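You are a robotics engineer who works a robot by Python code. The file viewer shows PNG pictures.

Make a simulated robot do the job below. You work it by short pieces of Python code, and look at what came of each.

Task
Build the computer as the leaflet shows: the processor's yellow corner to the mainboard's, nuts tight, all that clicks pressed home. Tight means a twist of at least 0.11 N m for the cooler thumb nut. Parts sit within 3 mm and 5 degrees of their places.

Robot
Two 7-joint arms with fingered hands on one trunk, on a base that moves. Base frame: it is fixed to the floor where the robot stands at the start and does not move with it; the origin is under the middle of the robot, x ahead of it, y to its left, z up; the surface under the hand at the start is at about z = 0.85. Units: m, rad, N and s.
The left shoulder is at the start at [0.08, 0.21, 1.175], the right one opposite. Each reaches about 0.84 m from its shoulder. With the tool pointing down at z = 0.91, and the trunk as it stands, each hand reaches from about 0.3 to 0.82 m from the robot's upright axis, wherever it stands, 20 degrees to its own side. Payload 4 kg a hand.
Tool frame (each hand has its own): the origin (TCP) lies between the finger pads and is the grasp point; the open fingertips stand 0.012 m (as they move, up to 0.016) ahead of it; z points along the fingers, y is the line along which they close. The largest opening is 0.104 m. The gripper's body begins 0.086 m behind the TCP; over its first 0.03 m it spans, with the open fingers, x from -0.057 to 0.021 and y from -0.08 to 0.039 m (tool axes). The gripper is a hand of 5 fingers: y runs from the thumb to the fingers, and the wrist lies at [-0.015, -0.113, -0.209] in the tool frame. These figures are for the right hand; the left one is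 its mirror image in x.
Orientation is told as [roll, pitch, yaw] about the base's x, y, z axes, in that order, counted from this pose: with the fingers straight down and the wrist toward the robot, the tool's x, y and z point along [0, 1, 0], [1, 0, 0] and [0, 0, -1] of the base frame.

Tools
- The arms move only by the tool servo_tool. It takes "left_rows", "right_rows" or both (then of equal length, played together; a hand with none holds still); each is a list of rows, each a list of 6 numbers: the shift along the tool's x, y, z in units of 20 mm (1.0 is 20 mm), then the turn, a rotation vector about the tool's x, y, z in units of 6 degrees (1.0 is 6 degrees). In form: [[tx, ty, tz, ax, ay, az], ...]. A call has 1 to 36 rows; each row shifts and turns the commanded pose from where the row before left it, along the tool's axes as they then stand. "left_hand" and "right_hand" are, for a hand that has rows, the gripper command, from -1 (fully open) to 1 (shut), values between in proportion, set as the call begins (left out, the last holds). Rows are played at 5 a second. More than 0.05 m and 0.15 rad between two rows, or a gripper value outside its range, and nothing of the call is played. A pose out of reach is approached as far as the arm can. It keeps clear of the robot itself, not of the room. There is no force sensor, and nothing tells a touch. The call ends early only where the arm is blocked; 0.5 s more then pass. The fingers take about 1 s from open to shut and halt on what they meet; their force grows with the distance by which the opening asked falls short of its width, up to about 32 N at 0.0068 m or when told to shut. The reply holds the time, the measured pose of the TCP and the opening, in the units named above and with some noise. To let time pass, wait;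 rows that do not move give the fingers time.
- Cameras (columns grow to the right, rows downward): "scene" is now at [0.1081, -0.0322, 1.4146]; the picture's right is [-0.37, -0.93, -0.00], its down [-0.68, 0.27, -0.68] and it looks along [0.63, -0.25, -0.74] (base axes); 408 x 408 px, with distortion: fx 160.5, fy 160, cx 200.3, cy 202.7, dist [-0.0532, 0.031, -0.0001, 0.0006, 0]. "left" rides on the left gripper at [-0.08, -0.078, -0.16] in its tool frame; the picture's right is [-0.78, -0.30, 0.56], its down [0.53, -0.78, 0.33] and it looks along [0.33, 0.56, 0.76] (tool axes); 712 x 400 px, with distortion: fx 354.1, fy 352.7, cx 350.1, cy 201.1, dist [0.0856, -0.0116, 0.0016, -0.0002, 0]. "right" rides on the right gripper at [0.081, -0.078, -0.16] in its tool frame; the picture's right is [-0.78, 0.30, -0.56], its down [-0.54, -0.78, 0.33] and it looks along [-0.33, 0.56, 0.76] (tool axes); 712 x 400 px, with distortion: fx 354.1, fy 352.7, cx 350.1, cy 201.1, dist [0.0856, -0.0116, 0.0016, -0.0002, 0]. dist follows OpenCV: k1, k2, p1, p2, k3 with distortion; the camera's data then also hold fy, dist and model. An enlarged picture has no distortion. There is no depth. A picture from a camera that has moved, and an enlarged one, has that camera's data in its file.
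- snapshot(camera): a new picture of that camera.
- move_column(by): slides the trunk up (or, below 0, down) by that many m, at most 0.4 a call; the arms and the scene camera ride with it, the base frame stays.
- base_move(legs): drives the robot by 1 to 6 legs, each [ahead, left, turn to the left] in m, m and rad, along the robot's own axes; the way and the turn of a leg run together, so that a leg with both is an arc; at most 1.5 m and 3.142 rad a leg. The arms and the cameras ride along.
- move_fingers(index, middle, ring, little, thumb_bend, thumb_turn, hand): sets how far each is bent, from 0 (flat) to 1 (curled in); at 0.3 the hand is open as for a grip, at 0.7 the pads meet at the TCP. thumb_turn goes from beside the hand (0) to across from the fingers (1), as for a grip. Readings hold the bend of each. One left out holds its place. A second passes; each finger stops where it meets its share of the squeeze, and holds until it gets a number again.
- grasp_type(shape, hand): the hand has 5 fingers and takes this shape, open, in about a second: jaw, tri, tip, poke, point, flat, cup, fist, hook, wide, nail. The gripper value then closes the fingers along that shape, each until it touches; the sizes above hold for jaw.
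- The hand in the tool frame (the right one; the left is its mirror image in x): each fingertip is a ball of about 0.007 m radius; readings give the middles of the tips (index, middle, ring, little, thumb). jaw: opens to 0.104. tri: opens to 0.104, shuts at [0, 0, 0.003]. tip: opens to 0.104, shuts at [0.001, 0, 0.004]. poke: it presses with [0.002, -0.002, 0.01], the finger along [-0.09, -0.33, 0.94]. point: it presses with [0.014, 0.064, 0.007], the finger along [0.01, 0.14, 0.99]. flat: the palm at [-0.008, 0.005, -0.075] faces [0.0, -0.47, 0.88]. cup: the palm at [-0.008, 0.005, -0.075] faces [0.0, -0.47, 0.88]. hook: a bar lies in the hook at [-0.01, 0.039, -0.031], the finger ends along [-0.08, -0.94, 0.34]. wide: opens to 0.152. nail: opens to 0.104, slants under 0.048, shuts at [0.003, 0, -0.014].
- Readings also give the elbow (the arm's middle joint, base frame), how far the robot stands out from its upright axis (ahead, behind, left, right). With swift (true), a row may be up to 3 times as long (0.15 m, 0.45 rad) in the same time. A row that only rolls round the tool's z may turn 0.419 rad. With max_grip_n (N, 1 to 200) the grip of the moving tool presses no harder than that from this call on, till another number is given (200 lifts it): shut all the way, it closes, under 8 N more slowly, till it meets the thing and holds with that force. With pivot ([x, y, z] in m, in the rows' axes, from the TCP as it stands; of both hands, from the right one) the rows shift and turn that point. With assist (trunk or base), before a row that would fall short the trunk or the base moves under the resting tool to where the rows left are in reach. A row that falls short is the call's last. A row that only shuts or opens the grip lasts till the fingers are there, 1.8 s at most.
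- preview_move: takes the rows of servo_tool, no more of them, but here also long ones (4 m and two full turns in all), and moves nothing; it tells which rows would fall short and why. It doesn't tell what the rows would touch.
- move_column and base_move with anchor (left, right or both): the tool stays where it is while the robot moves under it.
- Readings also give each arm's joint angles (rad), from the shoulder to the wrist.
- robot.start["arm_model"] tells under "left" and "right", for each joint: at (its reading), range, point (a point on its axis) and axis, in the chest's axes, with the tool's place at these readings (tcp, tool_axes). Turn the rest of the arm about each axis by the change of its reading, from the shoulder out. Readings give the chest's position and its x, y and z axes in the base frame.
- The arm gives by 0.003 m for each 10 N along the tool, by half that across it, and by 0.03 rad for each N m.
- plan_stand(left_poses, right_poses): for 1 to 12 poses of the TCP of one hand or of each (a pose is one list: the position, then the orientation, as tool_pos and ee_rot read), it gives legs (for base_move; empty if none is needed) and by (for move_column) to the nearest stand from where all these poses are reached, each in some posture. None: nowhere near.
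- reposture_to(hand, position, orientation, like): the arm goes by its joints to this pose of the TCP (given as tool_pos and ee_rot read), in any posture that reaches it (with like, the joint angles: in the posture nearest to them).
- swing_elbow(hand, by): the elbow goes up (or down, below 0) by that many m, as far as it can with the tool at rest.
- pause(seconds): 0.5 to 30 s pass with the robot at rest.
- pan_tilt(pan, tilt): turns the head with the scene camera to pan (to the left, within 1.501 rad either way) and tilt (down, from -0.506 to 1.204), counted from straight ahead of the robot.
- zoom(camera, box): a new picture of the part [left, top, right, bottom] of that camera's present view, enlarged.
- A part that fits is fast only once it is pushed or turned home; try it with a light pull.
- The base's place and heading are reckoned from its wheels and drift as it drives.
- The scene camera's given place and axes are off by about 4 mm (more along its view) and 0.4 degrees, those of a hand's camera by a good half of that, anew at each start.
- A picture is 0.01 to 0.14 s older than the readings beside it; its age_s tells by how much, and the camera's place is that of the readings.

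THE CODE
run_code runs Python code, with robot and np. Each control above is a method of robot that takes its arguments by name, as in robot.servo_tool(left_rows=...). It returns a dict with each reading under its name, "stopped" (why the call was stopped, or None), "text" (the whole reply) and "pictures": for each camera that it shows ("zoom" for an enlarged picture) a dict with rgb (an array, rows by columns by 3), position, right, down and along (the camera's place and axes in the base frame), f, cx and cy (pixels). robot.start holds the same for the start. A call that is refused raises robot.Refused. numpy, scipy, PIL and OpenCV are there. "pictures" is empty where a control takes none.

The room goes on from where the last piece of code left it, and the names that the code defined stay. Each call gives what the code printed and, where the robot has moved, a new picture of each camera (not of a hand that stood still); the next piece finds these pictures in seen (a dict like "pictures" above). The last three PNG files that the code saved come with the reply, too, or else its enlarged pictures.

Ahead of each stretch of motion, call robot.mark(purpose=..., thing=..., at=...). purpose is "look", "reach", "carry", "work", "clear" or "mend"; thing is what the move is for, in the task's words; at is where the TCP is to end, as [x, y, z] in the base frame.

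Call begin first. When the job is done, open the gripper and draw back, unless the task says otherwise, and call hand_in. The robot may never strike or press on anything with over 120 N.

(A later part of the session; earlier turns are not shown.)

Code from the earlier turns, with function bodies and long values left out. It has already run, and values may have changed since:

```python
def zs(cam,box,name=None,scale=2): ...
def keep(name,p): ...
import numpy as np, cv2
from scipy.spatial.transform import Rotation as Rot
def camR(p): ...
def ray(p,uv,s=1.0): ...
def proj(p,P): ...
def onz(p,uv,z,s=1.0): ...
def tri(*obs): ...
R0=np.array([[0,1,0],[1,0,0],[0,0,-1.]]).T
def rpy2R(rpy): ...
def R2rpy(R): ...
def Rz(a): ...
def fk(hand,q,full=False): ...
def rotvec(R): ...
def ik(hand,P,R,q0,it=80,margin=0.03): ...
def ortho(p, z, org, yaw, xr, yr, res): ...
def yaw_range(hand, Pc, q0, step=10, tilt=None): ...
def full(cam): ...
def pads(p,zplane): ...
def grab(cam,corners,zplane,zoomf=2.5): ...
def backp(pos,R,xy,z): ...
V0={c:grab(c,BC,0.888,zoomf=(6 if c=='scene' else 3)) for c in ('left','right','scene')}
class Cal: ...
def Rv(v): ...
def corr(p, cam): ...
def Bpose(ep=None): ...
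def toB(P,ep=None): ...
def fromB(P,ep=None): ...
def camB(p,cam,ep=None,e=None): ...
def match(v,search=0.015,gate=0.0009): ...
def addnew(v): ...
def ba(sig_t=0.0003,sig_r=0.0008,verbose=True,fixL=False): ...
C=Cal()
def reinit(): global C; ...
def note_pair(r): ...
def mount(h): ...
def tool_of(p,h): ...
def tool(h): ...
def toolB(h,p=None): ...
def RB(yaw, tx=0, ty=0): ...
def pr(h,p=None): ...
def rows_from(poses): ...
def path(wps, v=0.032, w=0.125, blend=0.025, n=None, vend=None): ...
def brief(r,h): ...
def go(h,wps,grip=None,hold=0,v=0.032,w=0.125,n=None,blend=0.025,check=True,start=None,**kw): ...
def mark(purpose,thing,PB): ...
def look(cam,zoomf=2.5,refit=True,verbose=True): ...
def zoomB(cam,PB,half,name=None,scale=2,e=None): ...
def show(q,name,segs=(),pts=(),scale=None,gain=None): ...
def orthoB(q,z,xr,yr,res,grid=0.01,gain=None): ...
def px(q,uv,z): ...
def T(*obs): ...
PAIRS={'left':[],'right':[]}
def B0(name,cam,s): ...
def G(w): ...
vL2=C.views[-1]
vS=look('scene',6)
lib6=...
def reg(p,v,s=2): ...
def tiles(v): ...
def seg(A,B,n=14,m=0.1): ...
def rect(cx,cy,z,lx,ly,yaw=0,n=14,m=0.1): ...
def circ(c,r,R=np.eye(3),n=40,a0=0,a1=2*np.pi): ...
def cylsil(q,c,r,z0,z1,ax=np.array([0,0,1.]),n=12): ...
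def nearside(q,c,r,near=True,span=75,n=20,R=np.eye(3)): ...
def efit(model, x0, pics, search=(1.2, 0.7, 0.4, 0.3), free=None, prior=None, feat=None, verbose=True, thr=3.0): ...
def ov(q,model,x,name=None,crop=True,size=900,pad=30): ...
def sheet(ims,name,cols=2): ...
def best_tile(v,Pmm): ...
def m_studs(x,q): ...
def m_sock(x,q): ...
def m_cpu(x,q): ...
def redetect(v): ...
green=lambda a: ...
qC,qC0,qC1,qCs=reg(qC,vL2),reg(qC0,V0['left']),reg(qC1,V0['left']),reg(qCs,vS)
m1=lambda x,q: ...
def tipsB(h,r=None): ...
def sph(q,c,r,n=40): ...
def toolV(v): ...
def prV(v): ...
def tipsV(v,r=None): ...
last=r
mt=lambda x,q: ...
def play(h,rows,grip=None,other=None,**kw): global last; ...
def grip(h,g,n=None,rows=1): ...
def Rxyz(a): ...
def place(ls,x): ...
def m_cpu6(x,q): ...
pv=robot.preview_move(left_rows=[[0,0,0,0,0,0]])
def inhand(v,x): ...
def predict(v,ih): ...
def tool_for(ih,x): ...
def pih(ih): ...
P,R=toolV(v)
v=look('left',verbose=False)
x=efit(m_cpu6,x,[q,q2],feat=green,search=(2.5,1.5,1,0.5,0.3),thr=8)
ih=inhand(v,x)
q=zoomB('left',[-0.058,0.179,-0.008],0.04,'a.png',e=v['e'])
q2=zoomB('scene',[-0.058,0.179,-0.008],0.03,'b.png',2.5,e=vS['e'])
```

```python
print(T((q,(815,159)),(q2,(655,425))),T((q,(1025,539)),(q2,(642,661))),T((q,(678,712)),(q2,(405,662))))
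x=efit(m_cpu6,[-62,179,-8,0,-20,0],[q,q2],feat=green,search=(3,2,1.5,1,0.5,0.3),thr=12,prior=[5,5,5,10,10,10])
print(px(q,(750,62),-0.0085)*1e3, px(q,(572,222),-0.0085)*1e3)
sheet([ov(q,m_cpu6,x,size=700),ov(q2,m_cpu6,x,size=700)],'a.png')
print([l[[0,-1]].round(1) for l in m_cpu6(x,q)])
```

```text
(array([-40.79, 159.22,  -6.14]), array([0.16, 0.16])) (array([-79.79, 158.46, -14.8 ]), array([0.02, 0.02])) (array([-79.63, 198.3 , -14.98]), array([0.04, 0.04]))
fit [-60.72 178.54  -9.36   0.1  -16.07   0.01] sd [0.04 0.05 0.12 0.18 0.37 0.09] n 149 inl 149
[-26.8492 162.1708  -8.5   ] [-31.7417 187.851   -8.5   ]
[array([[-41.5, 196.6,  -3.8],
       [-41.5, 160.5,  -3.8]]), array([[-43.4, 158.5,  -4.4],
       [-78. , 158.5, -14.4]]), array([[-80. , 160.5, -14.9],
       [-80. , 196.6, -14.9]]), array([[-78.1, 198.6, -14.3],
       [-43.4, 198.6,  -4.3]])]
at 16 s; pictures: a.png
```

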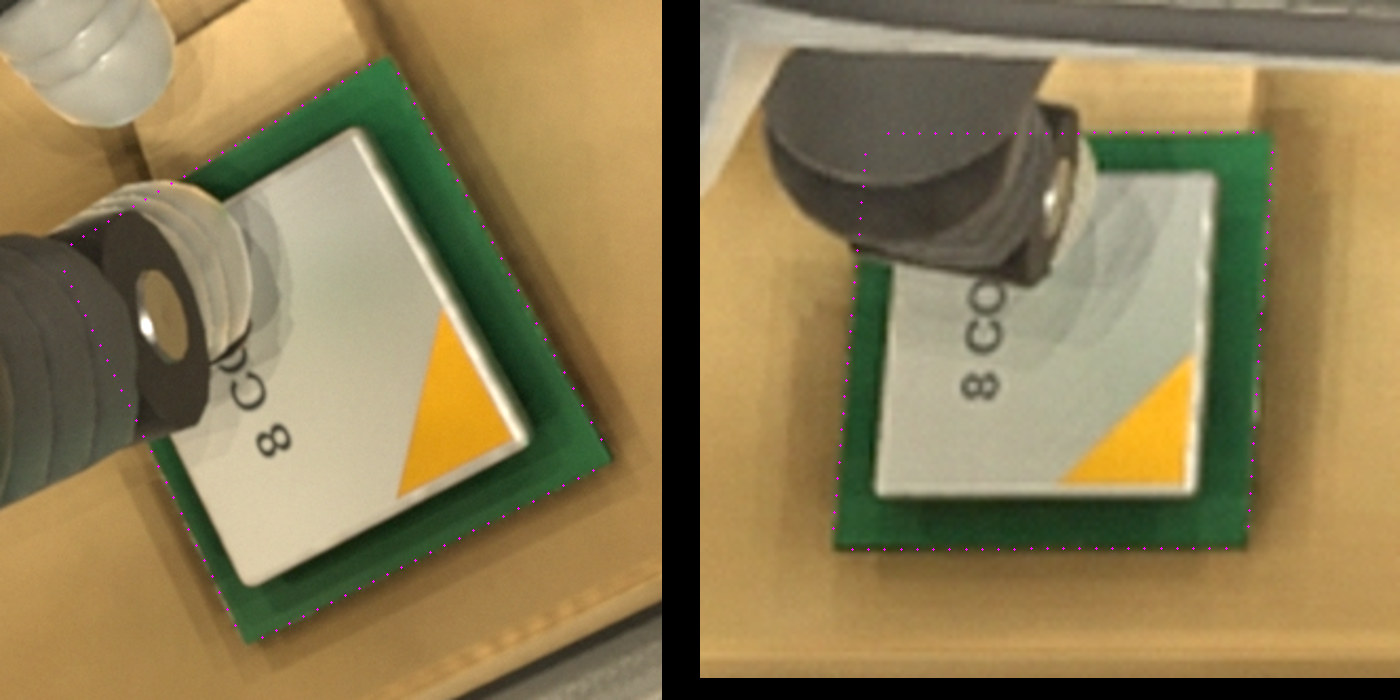

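```python
def prev(h,wps,start=None):
    W=[start or toolB(h)]
    for P,R in wps: W.append((np.array(P,float),RB(R) if np.isscalar(R) else R))
    pv=robot.preview_move(**{h+'_rows':rows_from(W)}); return pv['text'].split('\n'+h+' fingertips')[0]
Rt=Rxyz([0,-16,0])
print('L -90',prev('left',[([-0.06,0.1785,0.03],0),([-0.06,0.1785,0.03],-45),([-0.06,0.1785,0.03],Rt@RB(-90)),([-0.058,0.1785,-0.015],Rt@RB(-90)),([-0.058,0.1785,0.05],Rt@RB(-90)),([0,0,0.05],-135),([0,0,0.05],-180),([0,0,0.0],-180)]))
print('L +90',prev('left',[([-0.06,0.1785,0.03],0),([-0.06,0.1785,0.03],45),([-0.06,0.1785,0.03],Rt@RB(90)),([-0.058,0.1785,-0.015],Rt@RB(90)),([-0.058,0.1785,0.05],Rt@RB(90)),([0,0,0.05],45),([0,0,0.05],0),([0,0,0.0],0)]))
print('R +90',prev('right',[([-0.0,-0.1,0.15],45),([-0.0,0.0,0.1],90)]))
print(last['text'])
```

```text
L -90 every row is in reach
L +90 every row is in reach
R +90 every row is in reach
t: 16.0
left_tool_pos: [0.5249, -0.036, 0.8968]
left_ee_rot: [0.003, -0.002, -0.323]
left_gripper_width: 0.0152
left_shape: tip
left_bend: [0.64, 0.93, 0.95, 0.96, 0.63, 1.0]
left_fingertips: [[0.0, 0.0139, 0.004], [0.0086, -0.0038, -0.0479], [0.025, -0.0072, -0.055], [0.0354, -0.0077, -0.0624], [0.0, -0.016, 0.0032]]
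left_joint angles: [-0.606, -0.037, 0.354, 2.182, -0.145, -1.517, 0.218]
left_elbow: [0.2217, 0.1489, 0.9233]
right_tool_pos: [0.346, -0.5942, 1.2228]
right_ee_rot: [0.002, 0.0, -0.327]
right_gripper_width: 0.1036
right_shape: jaw
right_bend: [0.3, 0.3, 0.3, 0.3, 0.3, 0.97]
right_fingertips: [[0.0062, 0.0583, 0.0022], [-0.0108, 0.0588, 0.004], [-0.0275, 0.0594, -0.0001], [-0.0429, 0.0571, -0.0191], [0.0002, -0.0591, 0.0017]]
right_joint angles: [1.267, 1.433, -0.48, 1.614, 1.269, -2.012, 0.07]
right_elbow: [0.0927, -0.5647, 1.1664]
left joints allow a turn about the tool's z of: [1.222, -3.665]
trunk travel left (down, up): [-0.6, 0.24]
robot x, y, heading: [0.0979, -0.0479, -0.327]
stands out: [0.484, 0.27, 0.298, 0.555]
chest position: [0.1022, -0.0454, 1.2242]
chest axes: [[0.9475, -0.3198, -0.0016], [0.3198, 0.9475, 0.0011], [0.0012, -0.0016, 1.0]]
head pan, tilt: [-0.002, 0.901]
at 16 s; pictures: scene
```

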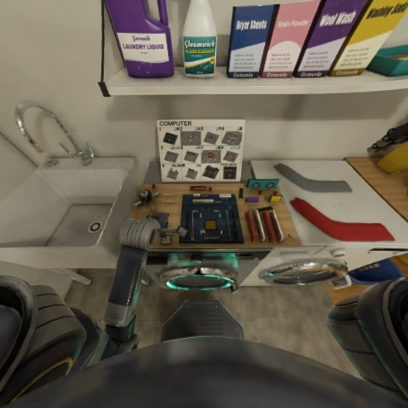

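```python
xcpu=x.copy(); Rc=Rxyz(xcpu[3:6]); Rg=Rc@RB(90)
tipmid=np.array([-0.0008,-0.0003,-0.013])
Pg=xcpu[:3]*1e-3+Rc@[0,0,0.0035]-Rg@tipmid
print(Pg)
mark('mend','processor',Pg)
r=robot.grasp_type(shape='nail',hand='left')
r=go('left',[(Pg+Rc@[0,0,0.045],Rot.from_matrix([Rg,RB(0)]).mean().as_matrix()),(Pg+Rc@[0,0,0.02],Rg)],grip=G(0.048),max_grip_n=5)
print(r['left_fingertips'])
v=look('left',verbose=True); prV(v); tp=tipsV(v); print(tp[[0,4]])
q=zoomB('left',xcpu[:3]*1e-3+[0,0,0.01],0.04,e=v['e']); q2=zoomB('scene',xcpu[:3]*1e-3+[0,0,0.01],0.04,e=vS['e'])
mt=lambda x,q:[sph(q,tp[0],7),sph(q,tp[4],7)]+m_cpu6(xcpu,q)
sheet([ov(q,mt,0,size=800),ov(q2,mt,0,size=800)],'a.png')
```

```text
[-0.0589  0.1789 -0.0187]
t 21.2 stopped None left w 0.0486 q [-1.36, 0.218, 0.782, 1.861, -0.939, -2.011, 1.848] elbowB [-0.369  0.195  0.052]
left B mm [-63.54 178.85  -0.77] rpy [-16.08  -0.04  90.07]
[[-0.0009, 0.0315, -0.0136], [0.009, -0.0042, -0.0474], [0.025, -0.0072, -0.055], [0.0353, -0.008, -0.0611], [-0.0014, -0.0318, -0.0145]]
left pads 3 matched 3 shift [-0.77 -1.17]
left by pads: B mm [-63.54 178.85  -0.77] rpy [-16.08  -0.04  90.07]
[[-66.477  210.3343  12.5636]
 [-66.1736 147.0339  13.5248]]
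at 21 s; pictures: scene, left, a.png
```

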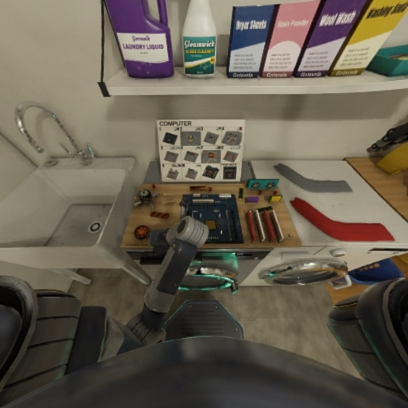

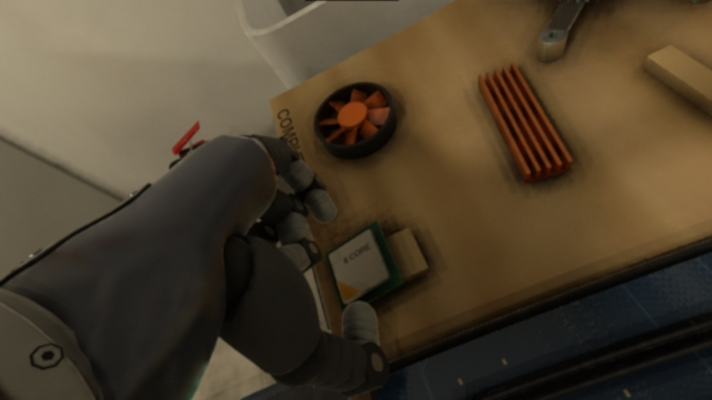

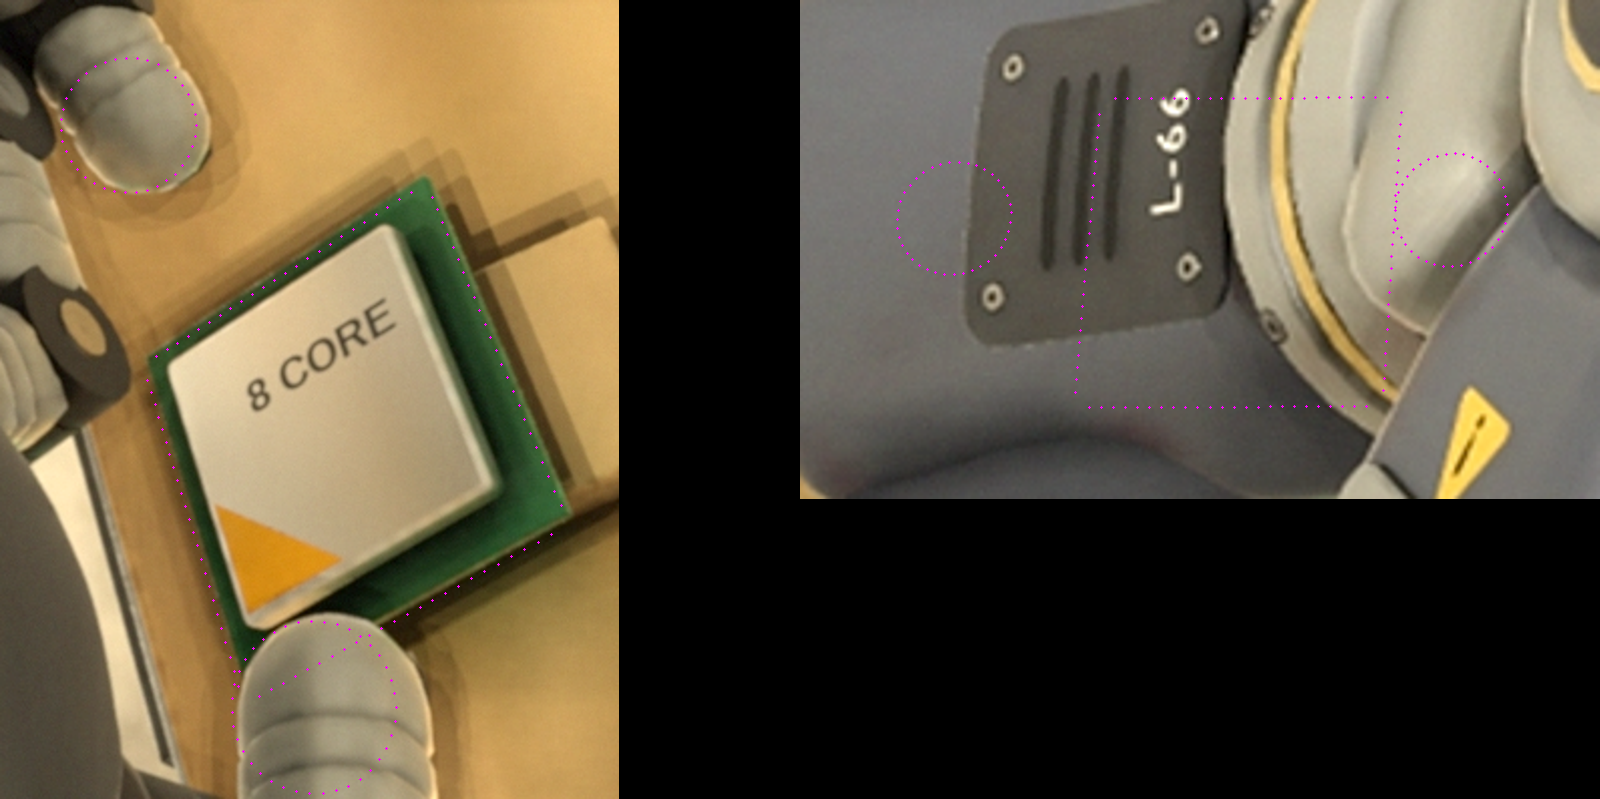

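```python
x=efit(m_cpu6,xcpu,[q],feat=green,search=(1.5,1,0.5,0.3),thr=12,free=[0,1,2])
x6=efit(m_cpu6,x,[q],feat=green,search=(0.5,0.3),thr=12)
print(xcpu); ih=inhand(v,x); pih(ih)
print(mount('left')[1],len(PAIRS['left']))
for P,R,pc,Rc_ in PAIRS['left']: print((pc-P)@R*1e3, rotvec(mount('left')[0].T@R.T@Rc_)*1e3)
```

```text
fit [-60.29 179.74  -9.8    0.1  -16.07   0.01] sd [0.13 0.28 0.51] n 17 inl 17
fit [-57.86 169.21   6.87   9.03 -25.73  -6.07] sd [ 9.01 34.89 58.61 23.93 27.48 20.06] n 21 inl 21
[-60.7228 178.536   -9.3562   0.0954 -16.0715   0.0086]
in hand mm [-0.62  0.88  9.58] rot [  0.04   0.01 -90.04]
[-0.0817 -0.0791 -0.1592] 6
[ -80.5208  -80.2597 -159.8621] [ 0.3284  3.5168 -1.6083]
[ -79.7348  -78.6563 -159.2245] [-0.5672 -0.993  -1.9959]
[ -82.648   -79.7872 -159.5487] [-0.4444 -1.896   0.8725]
[ -83.4507  -77.1475 -159.5057] [-0.5195 -0.0772  0.8243]
[ -81.809   -78.8576 -159.3042] [-1.7199  0.6337  1.6436]
[ -82.2208  -79.653  -157.6436] [ 2.9226 -1.1843  0.2637]
at 21 s; pictures: none, as the robot has not moved
```

```python
def mount(h):
    M=np.diag([-1.,1,1]); Rs=[R.T@Rc for P,R,pc,Rc in PAIRS['left']]+[M@(R.T@Rc)@M for P,R,pc,Rc in PAIRS['right']]
    Rm=Rot.from_matrix(Rs).mean().as_matrix(); t=np.array([-0.0805,-0.078,-0.160])
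    return (Rm,t) if h=='left' else (M@Rm@M,M@t)
print(mount('left'),mount('right'))
lib6=lib6.replace("ims=[cv2.GaussianBlur((q['rgb'].astype(np.float32) if feat is None else feat(q['rgb'].astype(np.float32))),(0,0),0.7) for q in pics]",
 "nm=lambda q:q['rgb'].astype(np.float32)*float(min(3,180/np.percentile(q['rgb'].max(-1),95)))\n    ims=[cv2.GaussianBlur((nm(q) if feat is None else feat(nm(q))).astype(np.float32),(0,0),0.7) for q in pics]")
exec(lib6)
x=efit(m_cpu6,xcpu,[q],feat=green,search=(1.5,1,0.5,0.3),thr=8,free=[0,1,2])
x6=efit(m_cpu6,x,[q],feat=green,search=(0.5,0.3),thr=8)
ih=inhand(v,x); pih(ih); prV(v); tp=tipsV(v)
mt=lambda _,q:[sph(q,tp[0],7),sph(q,tp[4],7)]+m_cpu6(x,q)
ov(q,mt,0,'a.png',size=800)
```

```text
(array([[-0.776 ,  0.5348,  0.3344],
       [-0.2958, -0.7768,  0.5559],
       [ 0.5571,  0.3325,  0.761 ]]), array([-0.0805, -0.078 , -0.16  ])) (array([[-0.776 , -0.5348, -0.3344],
       [ 0.2958, -0.7768,  0.5559],
       [-0.5571,  0.3325,  0.761 ]]), array([ 0.0805, -0.078 , -0.16  ]))
fit [-60.2  179.65  -9.57   0.1  -16.07   0.01] sd [0.04 0.08 0.17] n 86 inl 84
fit [-60.13 179.51  -9.27  -0.49 -15.98   0.37] sd [0.05 0.14 0.32 0.19 0.2  0.1 ] n 86 inl 86
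in hand mm [0.46 1.84 8.56] rot [  0.04   0.01 -90.05]
left by pads: B mm [-62.13 177.8   -1.22] rpy [-16.08  -0.04  90.07]
at 21 s; pictures: a.png
```

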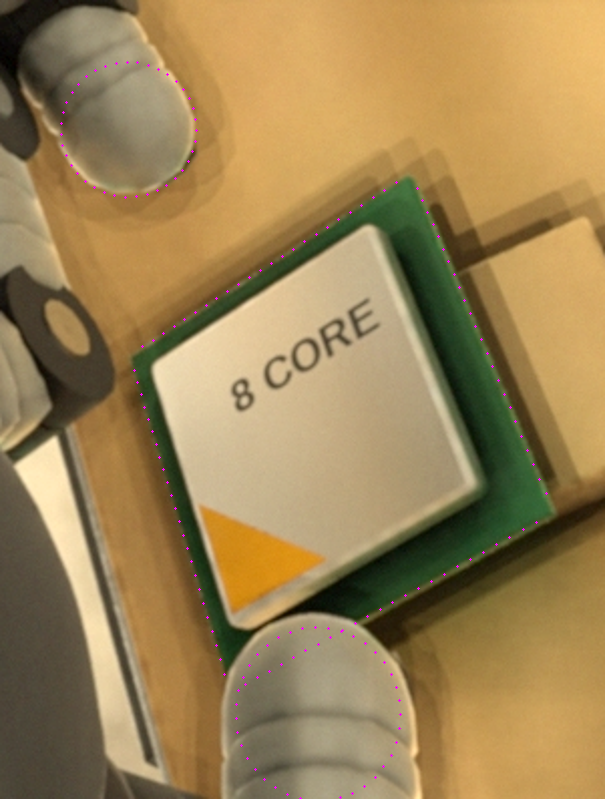

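```python
def tmove(h,d,rv=(0,0,0),n=4,grip=None,hold=0,**kw):
    # straight move in the tool's axes (mm, degrees), eased
    W=[(np.zeros(3),np.eye(3)),(np.array(d,float)*1e-3,Rv(np.radians(rv)))]
    return play(h,rows_from(path(W,n=n))+[[0.0]*6]*hold,grip,**kw)
r=tmove('left',[1.5,2.0,19.0],n=4)
r=grip('left',1.0,5)
def nov(h):
    return {'cam':h,'full':full(h),'ep':C.ep,'e':np.zeros(6)}
v=nov('left'); q=zoomB('left',x[:3]*1e-3,0.04)
x=efit(m_cpu6,x,[q],feat=green,search=(2.5,1.5,1,0.5,0.3),thr=8); ih=inhand(v,x); pih(ih); tp=tipsV(v)
ov(q,mt,0,'a.png',size=900)
```

```text
t 22.4 stopped None left w 0.0484 q [-1.358, 0.183, 0.792, 1.826, -0.888, -1.97, 1.901] elbowB [-0.371  0.203  0.051]
left B mm [-58.51 181.78 -18.35] rpy [-16.08   0.36  90.15]
t 23.7 stopped None left w 0.0343 q [-1.36, 0.185, 0.789, 1.822, -0.894, -1.972, 1.902] elbowB [-0.368  0.203  0.05 ]
left B mm [-61.1  179.88 -18.38] rpy [-16.15   0.13  90.07]
   tips [-0.002, 0.0239, -0.0147] [0.0091, -0.0041, -0.0513] [-0.003, -0.0255, -0.0159]
fit [-61.42 176.82  -3.63  -4.91 -18.95   2.23] sd [0.12 0.3  0.6  0.28 0.35 0.16] n 59 inl 54
in hand mm [ -3.79  -3.1  -14.25] rot [ -4.18  -2.82 -87.99]
at 24 s; pictures: scene, left, a.png
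```

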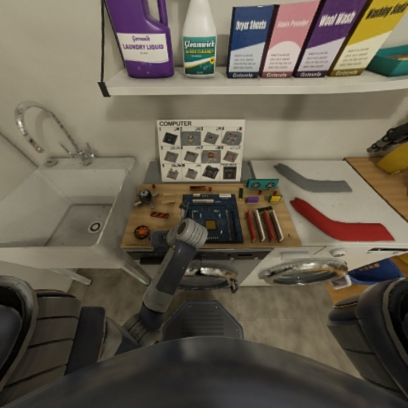

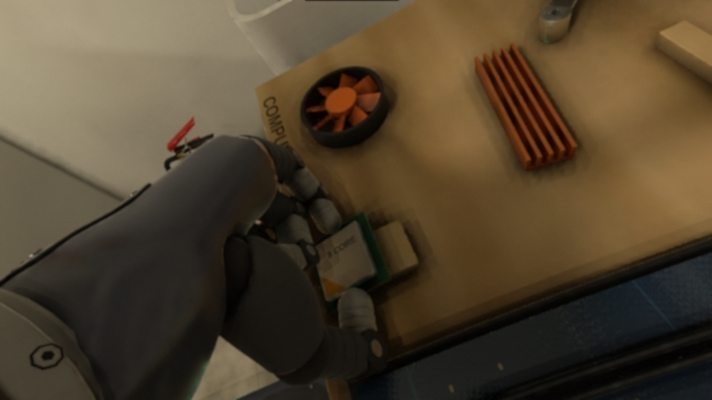

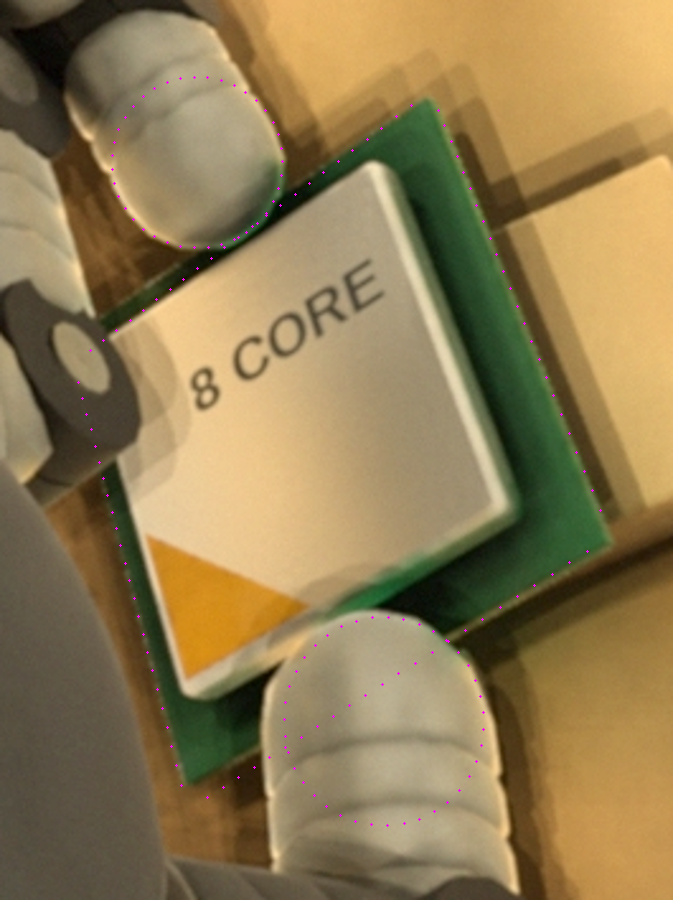

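```python
yel=lambda a:(a[...,0]-a[...,2])
def m_tri(x,q):
    a,b,z=x; P=np.array([[-a,-a,z],[-b,-a,z],[-a,-b,z]])
    return place([seg(P[i],P[(i+1)%3],10,0.15) for i in range(3)],np.array([-43.42,179.16,-6.84,0,0,0]))
qC,qC0,qC1,qCs=reg(qC,vL2),reg(qC0,V0['left']),reg(qC1,V0['left']),reg(qCs,vS)
xt=efit(m_tri,[14.5,2.3,3.5],[qC,qC0,qC1,qCs],feat=yel,thr=10)
a,b,z=xt; TP=np.array([[-a,-a,z],[-b,-a,z],[-a,-b,z]])
def occl(ls,q,balls):
    # drop model points hidden behind the fingertips
    out=[]
    for l in ls:
        ok=np.ones(len(l),bool)
        for c,r in balls:
            d=l-q['position']; d/=np.linalg.norm(d,axis=1,keepdims=True); w=np.array(c)-q['position']
            ok&=np.linalg.norm(w-(d@w)[:,None]*d,axis=1)>r
        out.append(ok)
    return out
def masked(model,x0,pics,balls):
    mk={}
    for qq in pics:
        qm=dict(qq); qm['position']=qq['position']*1e3; mk[id(qq['rgb'])]=occl(model(x0,qm),qm,balls)
    def m(x,q): return [l[o] for l,o in zip(model(x,q),mk[id(q['rgb'])]) if o.sum()>1]
    return m
def m_cpuT(x,q): return place(rect(0,0,0,40.05,40.05,n=30,m=0.03)+[seg(TP[i],TP[(i+1)%3],12,0.12) for i in range(3)],x)
gy=lambda a:np.stack([2*(a[...,1]-a[...,0]),a[...,0]-a[...,2]],-1)
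x0=np.array([-60.2,179.65,-9.57,0,-16,0])
mm=masked(m_cpuT,x,[q],[(tp[0],8.5),(tp[4],10)])
x=efit(mm,x0,[q],feat=gy,search=(3,2,1.5,1,0.5,0.3),thr=10); ih=inhand(v,x); pih(ih)
ov(q,mm,x,'a.png',size=900)
```

```text
fit [14.53  2.18  4.6 ] sd [0.04 0.06 0.14] n 120 inl 120
fit [-62.34 179.71  -8.32  -0.78 -16.16   0.41] sd [0.05 0.09 0.2  0.16 0.16 0.1 ] n 111 inl 110
in hand mm [ -1.61  -0.19 -10.01] rot [ -0.56  -0.02 -89.7 ]
at 24 s; pictures: a.png
```

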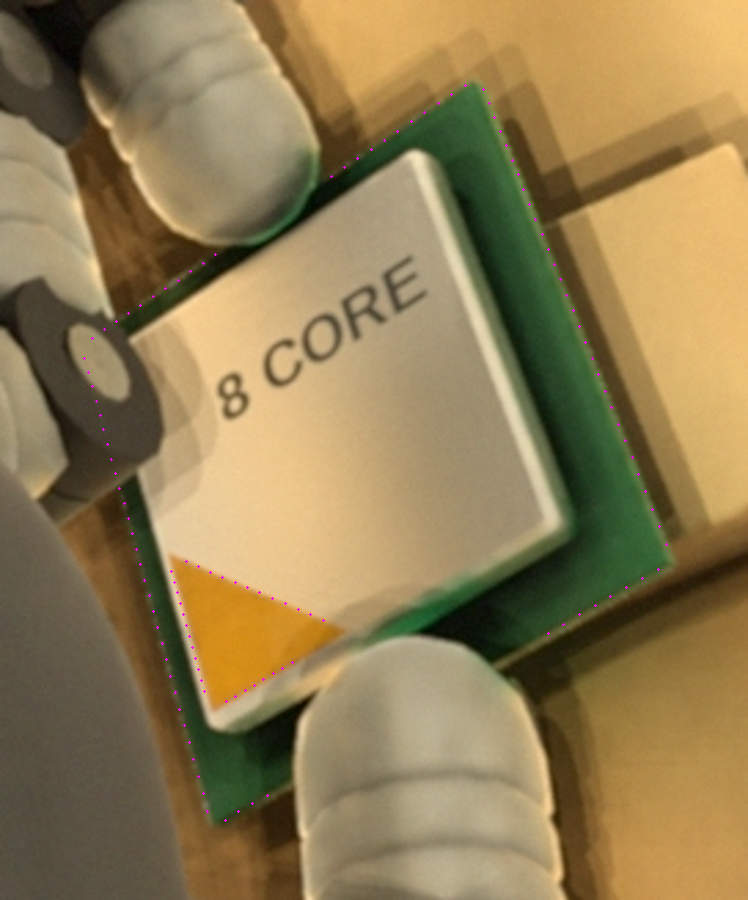

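```python
mark('carry','processor',[0,0,0.0])
r=tmove('left',[0,0,-15],n=3)
v=nov('left'); x=predict(v,ih); tp=tipsV(v); q=zoomB('left',x[:3]*1e-3,0.04); print(r['left_fingertips'])
mm=masked(m_cpuT,x,[q],[(tp[0],8.5),(tp[4],10)])
x=efit(mm,x,[q],feat=gy,search=(3,2,1.5,1,0.5,0.3),thr=10,prior=[5,5,5,10,10,10]); ih2=inhand(v,x); pih(ih2)
ov(q,mm,x,'a.png',size=900)
```

```text
t 24.6 stopped None left w 0.0328 q [-1.354, 0.197, 0.778, 1.862, -0.918, -2.005, 1.862] elbowB [-0.367  0.199  0.052]
left B mm [-63.91 180.97  -4.91] rpy [-16.09   0.1   90.05]
[[-0.0023, 0.0231, -0.0144], [0.0095, -0.0029, -0.0551], [0.025, -0.0051, -0.0628], [0.0356, -0.0059, -0.0677], [-0.0025, -0.0252, -0.0156]]
fit [-63.46 179.22   8.07  -4.92 -14.25  -1.14] sd [0.12 0.21 0.46 0.28 0.26 0.16] n 77 inl 55
in hand mm [ -4.03  -1.78 -12.35] rot [ -5.15   1.83 -91.18]
at 25 s; pictures: scene, left, a.png
```

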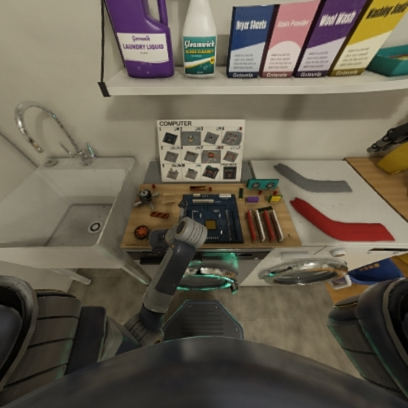

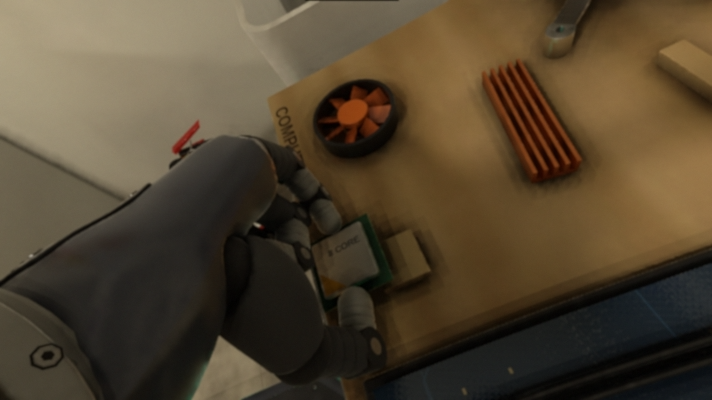

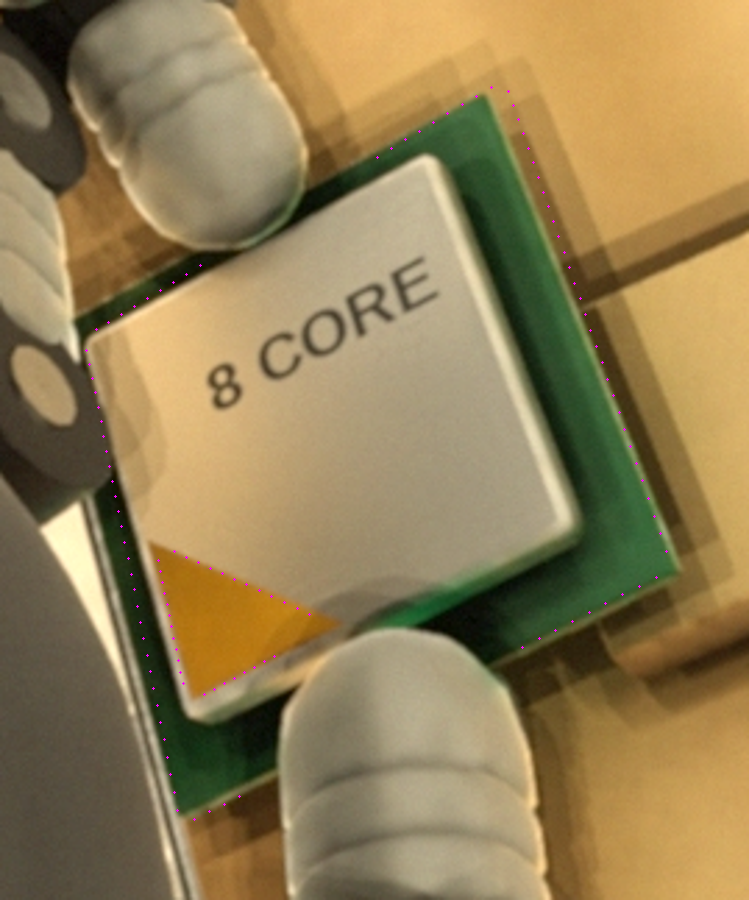

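```python
lib6=lib6.replace("    if verbose: print('fit'","    efit.inl=int((abs(r)<2).sum()); efit.sd=sd\n    if verbose: print('fit'"); exec(lib6)
def mfit(model,x0,pics,spread,k=12,seed=0,**kw):
    rng=np.random.default_rng(seed); best=None
    for i in range(k):
        xi=np.array(x0,float)+(rng.normal(size=len(x0))*np.array(spread) if i else 0)
        try: xx=efit(model,xi,pics,verbose=False,**kw)
        except Exception as e: continue
        if best is None or efit.inl>best[0]: best=(efit.inl,xx,efit.sd)
    print('mfit',np.round(best[1],2),'sd',np.round(best[2],2),'inl',best[0]); return best[1]
x=mfit(mm,predict(v,ih),[q],[1,1,1,3,8,3],feat=gy,search=(2,1.2,0.7,0.4,0.3),thr=8,prior=[5,5,5,10,20,10]); ih2=inhand(v,x); pih(ih2)
ov(q,mm,x,'a.png',size=900)
```

```text
mfit [-65.27 181.9    3.02   0.1   -7.59  -0.06] sd [0.04 0.08 0.18 0.15 0.2  0.09] inl 116
in hand mm [-0.9   0.91 -8.  ] rot [  0.16   8.5  -90.13]
at 25 s; pictures: a.png
```

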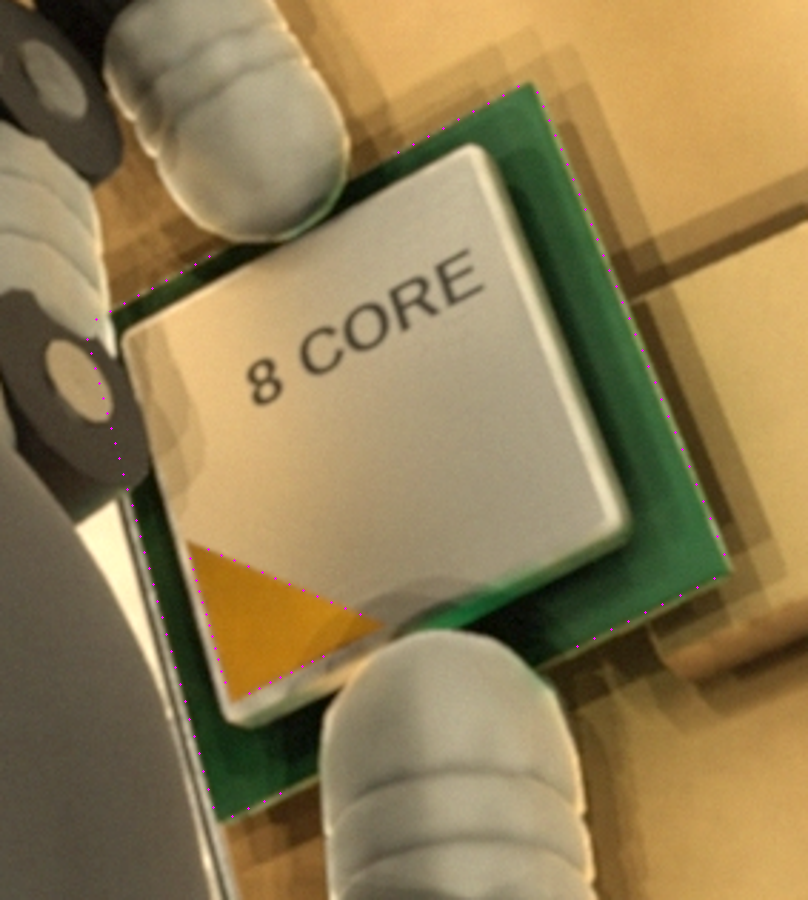

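```python
ih=ih2
w1=tool_for(ih,[-55,165,38,0,-5,-10]); w2=tool_for(ih,[-5,15,42,0,0,-88]); w3=tool_for(ih,[0,0,22,0,0,-90])
r=go('left',[w1,w2,w3],v=0.022,w=0.11,blend=0.015)
print(r['left_fingertips'])
v=look('left'); prV(v); x=predict(v,ih); tp=tipsV(v); q=zoomB('left',x[:3]*1e-3,0.04,e=v['e'])
mm=masked(m_cpuT,x,[q],[(tp[0],8.5),(tp[4],10)])
x=mfit(mm,x,[q],[1,1,1,6,6,2],feat=gy,search=(2,1.2,0.7,0.4,0.3),thr=8,prior=[5,5,5,20,20,10]); ih2=inhand(v,x); pih(ih2)
ov(q,mm,x,'a.png',size=900)
```

```text
t 28.7 stopped None left w 0.0001 q [-1.176, 0.344, 0.606, 1.796, -0.407, -1.442, 0.511] elbowB [-0.342  0.162  0.062]
left B mm [-2.48 -0.96 12.98] rpy [-8.3   0.42  0.25]
[[-0.0039, 0.0038, -0.0135], [0.0081, -0.0032, -0.0489], [0.0248, -0.0074, -0.0564], [0.0359, -0.0076, -0.0631], [-0.0021, -0.0087, -0.0155]]
left pads 27 matched 27 shift [0.83 0.56]
left mrad/mm [-2.23 -1.83  4.07  2.36 -0.71 -2.39] sd [1.19 1.19 1.43 1.46 1.41 1.77]
right mrad/mm [ 2.03  0.8  -0.59  3.86 -1.62  2.16] sd [1.81 1.64 1.83 1.41 1.48 1.91]
scene mrad/mm [ 0.49 -3.3  -0.68 -5.63  4.74 -2.27] sd [1.33 1.67 1.56 1.41 1.53 1.88]
z 0.8773 sd 0.0018 tilt [-0.0005  0.    ] board [[0.5103, -0.2213, -0.3215], [0.5099, -0.2211, -0.3209]] cost 137 n 1004
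   scene 1 50 rms 0.29 e [ 0.13 -0.27 -0.09 -0.1   0.05  0.04]
   scene 0 48 rms 0.26 e [-0.08  0.26  0.35  0.09  0.01 -0.07]
   scene 1 27 rms 0.29 e [-0.02 -0.2  -0.3  -0.07  0.01  0.01]
   left 1 23 rms 0.28 e [-1.01  0.47  0.12  0.42 -0.53 -1.06]
   left 1 23 rms 0.31 e [-1.13  0.4  -0.01  0.27 -0.52 -1.02]
   left 1 20 rms 0.82 e [ 0.12  0.43 -0.4  -0.27  0.71  0.38]
   left 1 23 rms 0.34 e [ 0.68 -0.21 -0.77  0.08  0.12  1.32]
   left 1 27 rms 0.41 e [ 1.12 -0.48  2.47 -0.6  -0.26 -0.26]
left by pads: B mm [-1.69  0.22 13.09] rpy [-8.22  0.37  0.15]
mfit [  1.29  -1.01  22.27  12.51  12.73 -91.03] sd [ 3.29  2.4   4.09 17.1  11.82  7.14] inl 13
in hand mm [-2.54  2.92 -8.93] rot [ 12.72  20.95 -91.15]
at 29 s; pictures: scene, left, a.png
```

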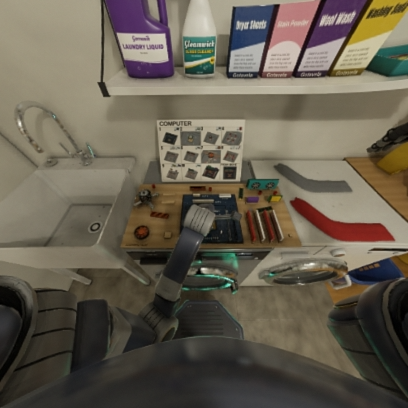

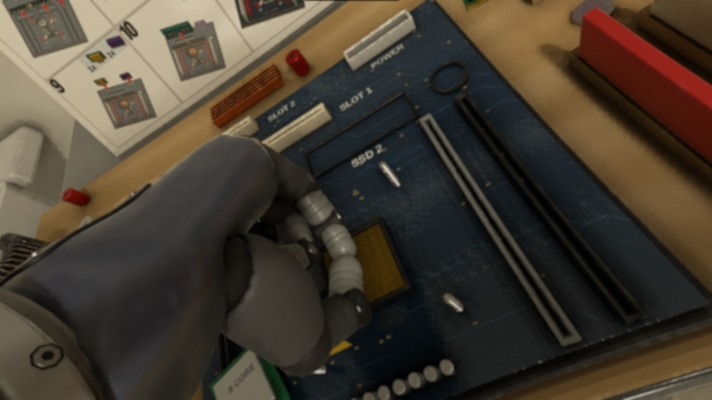

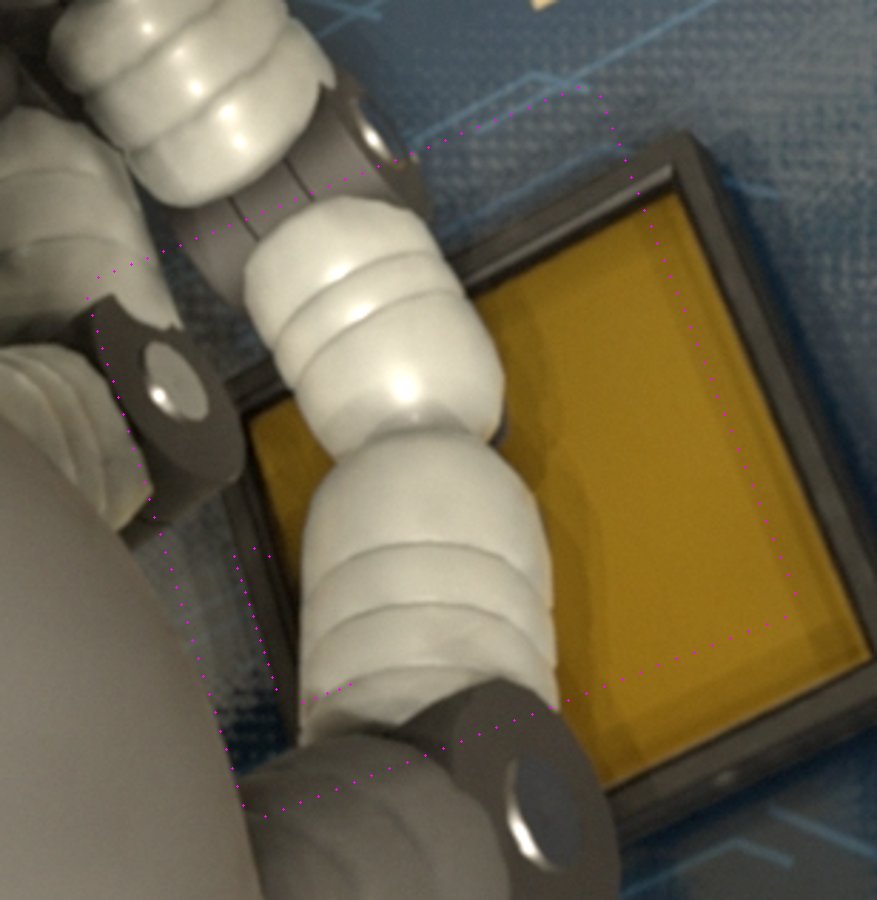

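```python
q=zoomB('left',[-0.04,0.10,0.005],0.04,'a.png',e=v['e']); q2=zoomB('scene',[-0.04,0.10,0.005],0.04,'b.png',2.5,e=vS['e'])
print(px(q,(712,400),0.008))
```

```text
[0.003  0.0927 0.008 ]
at 29 s; pictures: a.png, b.png
```

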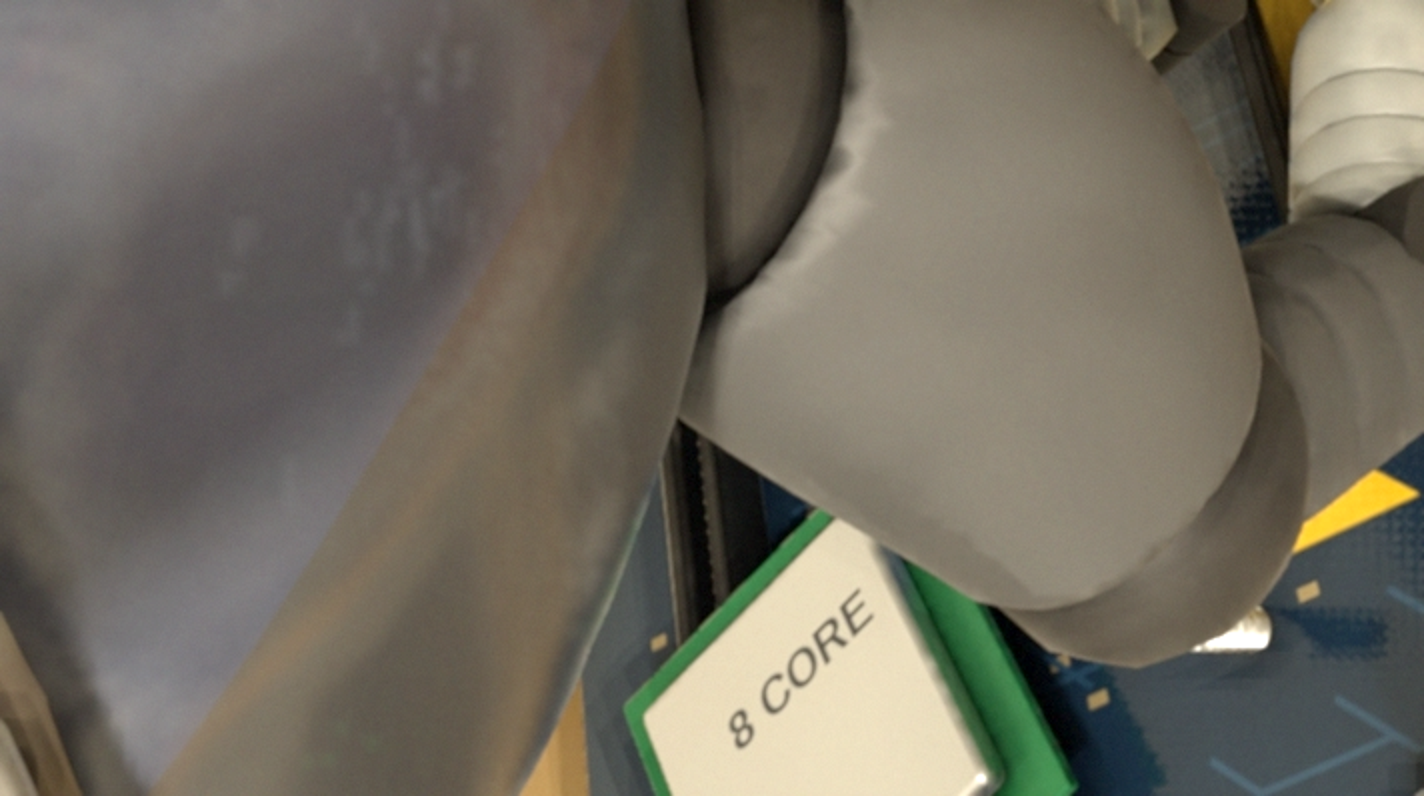

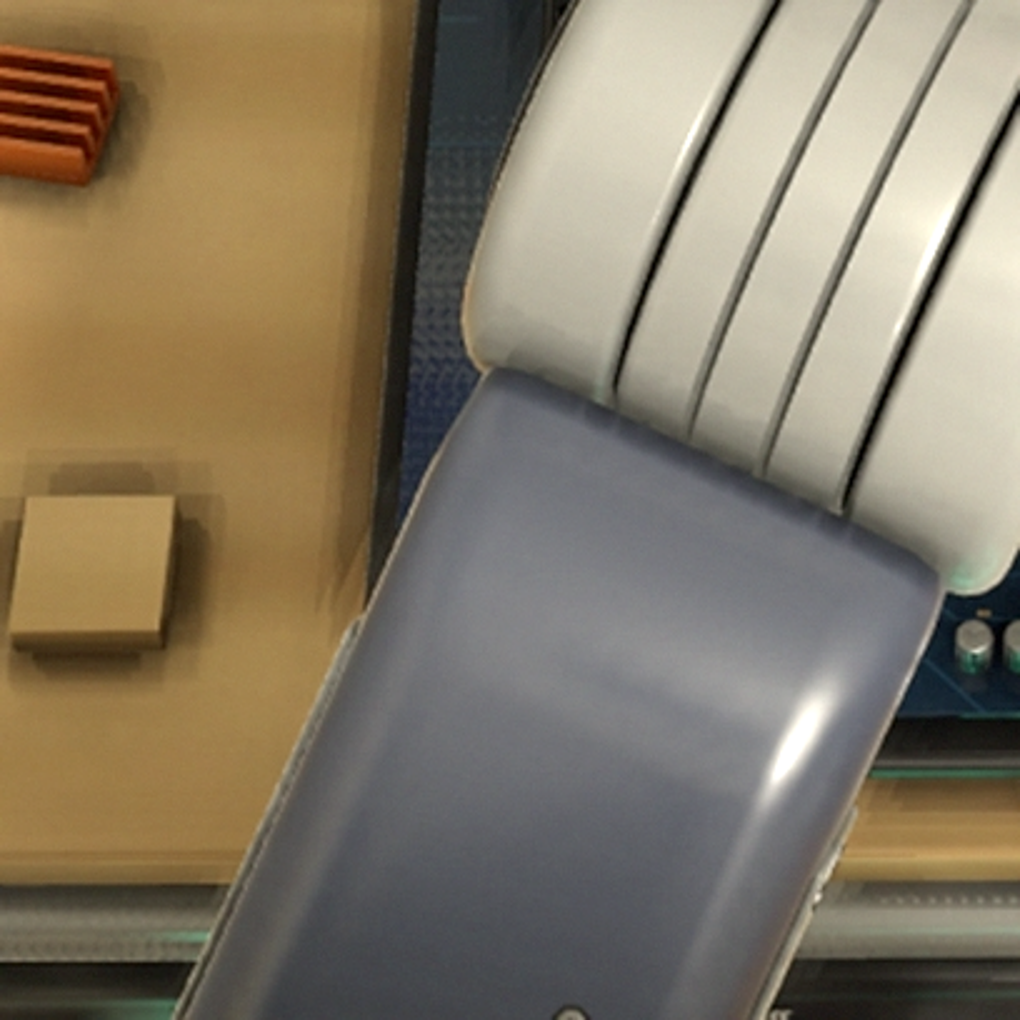

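```python
A=px(q,(624,707),0.008)*1e3; B_=px(q,(1078,787),0.008)*1e3; Cc=px(q,(818,512),0.008)*1e3
print(A,B_,np.linalg.norm(A-B_),(A+B_)/2,np.degrees(np.arctan2(*(Cc-A)[[1,0]])))
print(px(q,(740,730),0.0126)*1e3,px(q,(858,612),0.0126)*1e3)
yw=np.degrees(np.arctan2(*(Cc-A)[[1,0]])); c=(A+B_)/2
x=np.array([c[0],c[1],8,0,0,yw])
def m_cpuL(x,q): return place(rect(0,0,0,40.05,40.05,n=30,m=0.03)+rect(0,0,4.4,30.6,30.6,n=20,m=0.1),x)
ov(q,m_cpuL,x,'a.png',crop=False,size=1200)
```

```text
[-23.1162 108.3349   8.    ] [-47.9307  56.8031   8.    ] 57.1951241793006 [-35.5234  82.569    8.    ] -70.99189179071138
[-31.596  89.917  12.6  ] [-26.2239  74.275   12.6   ]
at 29 s; pictures: a.png
```

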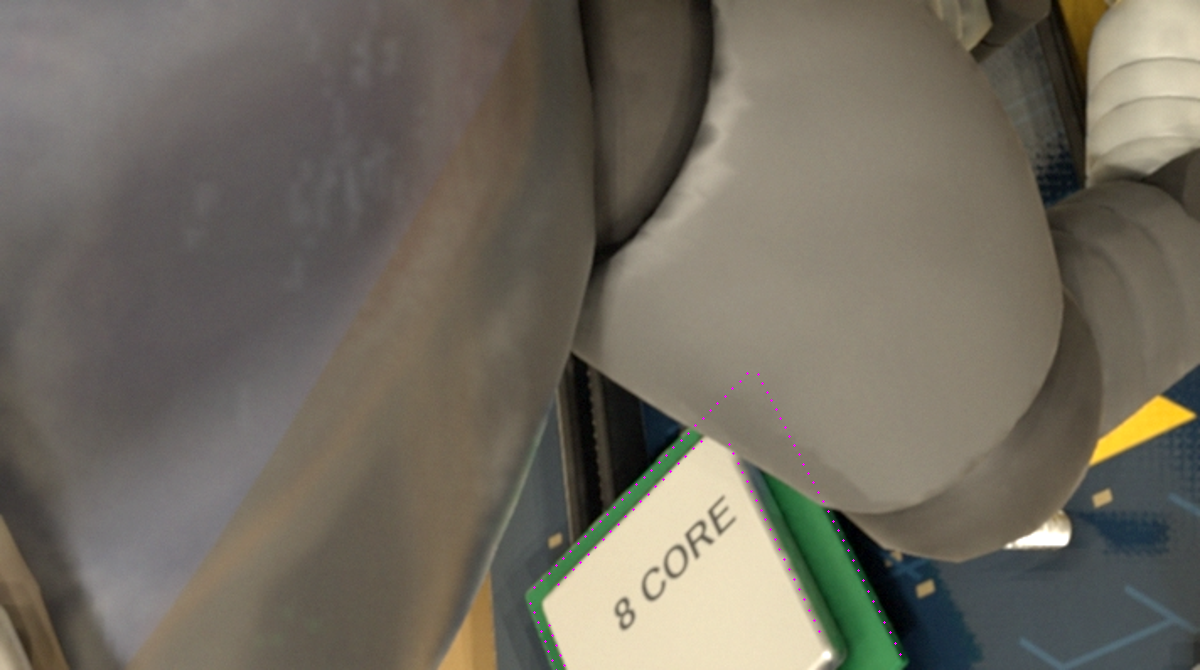

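```python
xcpu=x.copy()
mark('mend','processor',[-0.0355,0.0826,0.019])
r=go('left',[([-0.003,0.005,0.042],RB(3)),([-0.0355,0.0826,0.045],19)],start=toolV(v),blend=0.012)
r=robot.grasp_type(shape='tri',hand='left'); print(r['left_fingertips'],r['left_gripper_width'])
r=tmove('left',[0,0,12],n=4,hold=2,grip=G(0.040),max_grip_n=12); print(r['left_fingertips'])
v=look('left'); prV(v); tp=tipsV(v); q=zoomB('left',xcpu[:3]*1e-3+[0,0,0.008],0.04,e=v['e'])
mm=masked(m_cpuT,xcpu,[q],[(tp[0],8.5),(tp[1],8.5),(tp[4],10)])
x=mfit(mm,xcpu,[q],[1,1,1,1,1,2],k=6,feat=gy,search=(2,1.2,0.7,0.4,0.3),thr=8,prior=[5,5,5,20,20,10]); ih2=inhand(v,x); pih(ih2)
ov(q,lambda x,q:mm(x,q)+[sph(q,tp[0],7),sph(q,tp[1],7),sph(q,tp[4],8.2)],x,'a.png',size=900)
```

```text
t 30.4 stopped None left w 0.0001 q [-1.246, 0.316, 0.621, 1.97, -0.698, -1.723, 0.658] elbowB [-0.35   0.171  0.058]
left B mm [-33.37  80.94  44.03] rpy [-0.54 -0.28 18.99]
[[-0.0071, 0.0554, 0.0043], [0.0095, 0.0556, 0.0051], [0.0256, -0.006, -0.0581], [0.0359, -0.007, -0.0656], [-0.0015, -0.0557, 0.0033]] 0.0961
t 33.1 stopped None left w 0.0393 q [-1.253, 0.278, 0.625, 1.962, -0.677, -1.7, 0.693] elbowB [-0.356  0.178  0.056]
left B mm [-34.23  82.04  33.15] rpy [-0.53 -0.29 18.98]
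[[-0.0097, 0.0277, 0.004], [0.0089, 0.0259, 0.004], [0.0253, -0.0075, -0.0557], [0.0367, -0.0078, -0.062], [-0.0008, -0.0286, 0.0035]]
left pads 39 matched 38 shift [-1.02  0.25]
left mrad/mm [-2.26 -1.9   3.78  1.62 -0.87 -1.4 ] sd [1.15 1.12 1.38 1.28 1.13 1.56]
right mrad/mm [ 2.22  0.71 -0.84  3.71 -2.62  2.68] sd [1.79 1.63 1.82 1.32 1.25 1.7 ]
scene mrad/mm [ 0.61 -3.34 -0.99 -6.45  4.25 -1.63] sd [1.32 1.61 1.54 1.26 1.42 1.64]
z 0.8771 sd 0.0017 tilt [-0.0006 -0.0002] board [[0.5113, -0.2207, -0.3212], [0.511, -0.2207, -0.3206]] cost 177 n 1090
   scene 0 48 rms 0.25 e [-0.18  0.22  0.35  0.05  0.09 -0.15]
   scene 1 27 rms 0.30 e [ 0.05 -0.18 -0.3  -0.06 -0.03  0.05]
   left 1 23 rms 0.30 e [-1.    0.49  0.01  0.39 -0.61 -1.13]
   left 1 23 rms 0.33 e [-1.12  0.42 -0.12  0.24 -0.6  -1.09]
   left 1 20 rms 0.85 e [ 0.12  0.45 -0.5  -0.3   0.63  0.32]
   left 1 23 rms 0.36 e [ 0.68 -0.19 -0.87  0.06  0.04  1.25]
   left 1 27 rms 0.56 e [ 1.18 -0.55  2.46 -0.73 -0.42 -0.42]
   left 1 39 rms 0.70 e [-0.07 -0.32  0.71  0.34  0.77  0.64]
left by pads: B mm [-35.62  81.56  32.44] rpy [-0.49 -0.27 18.94]
mfit [-35.51  82.52   8.38   0.9    0.17 -70.95] sd [0.09 0.17 0.31 0.21 0.24 0.11] inl 115
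in hand mm [ 1.08  0.3  24.05] rot [  0.63   0.66 -89.89]
at 33 s; pictures: scene, left, a.png
```

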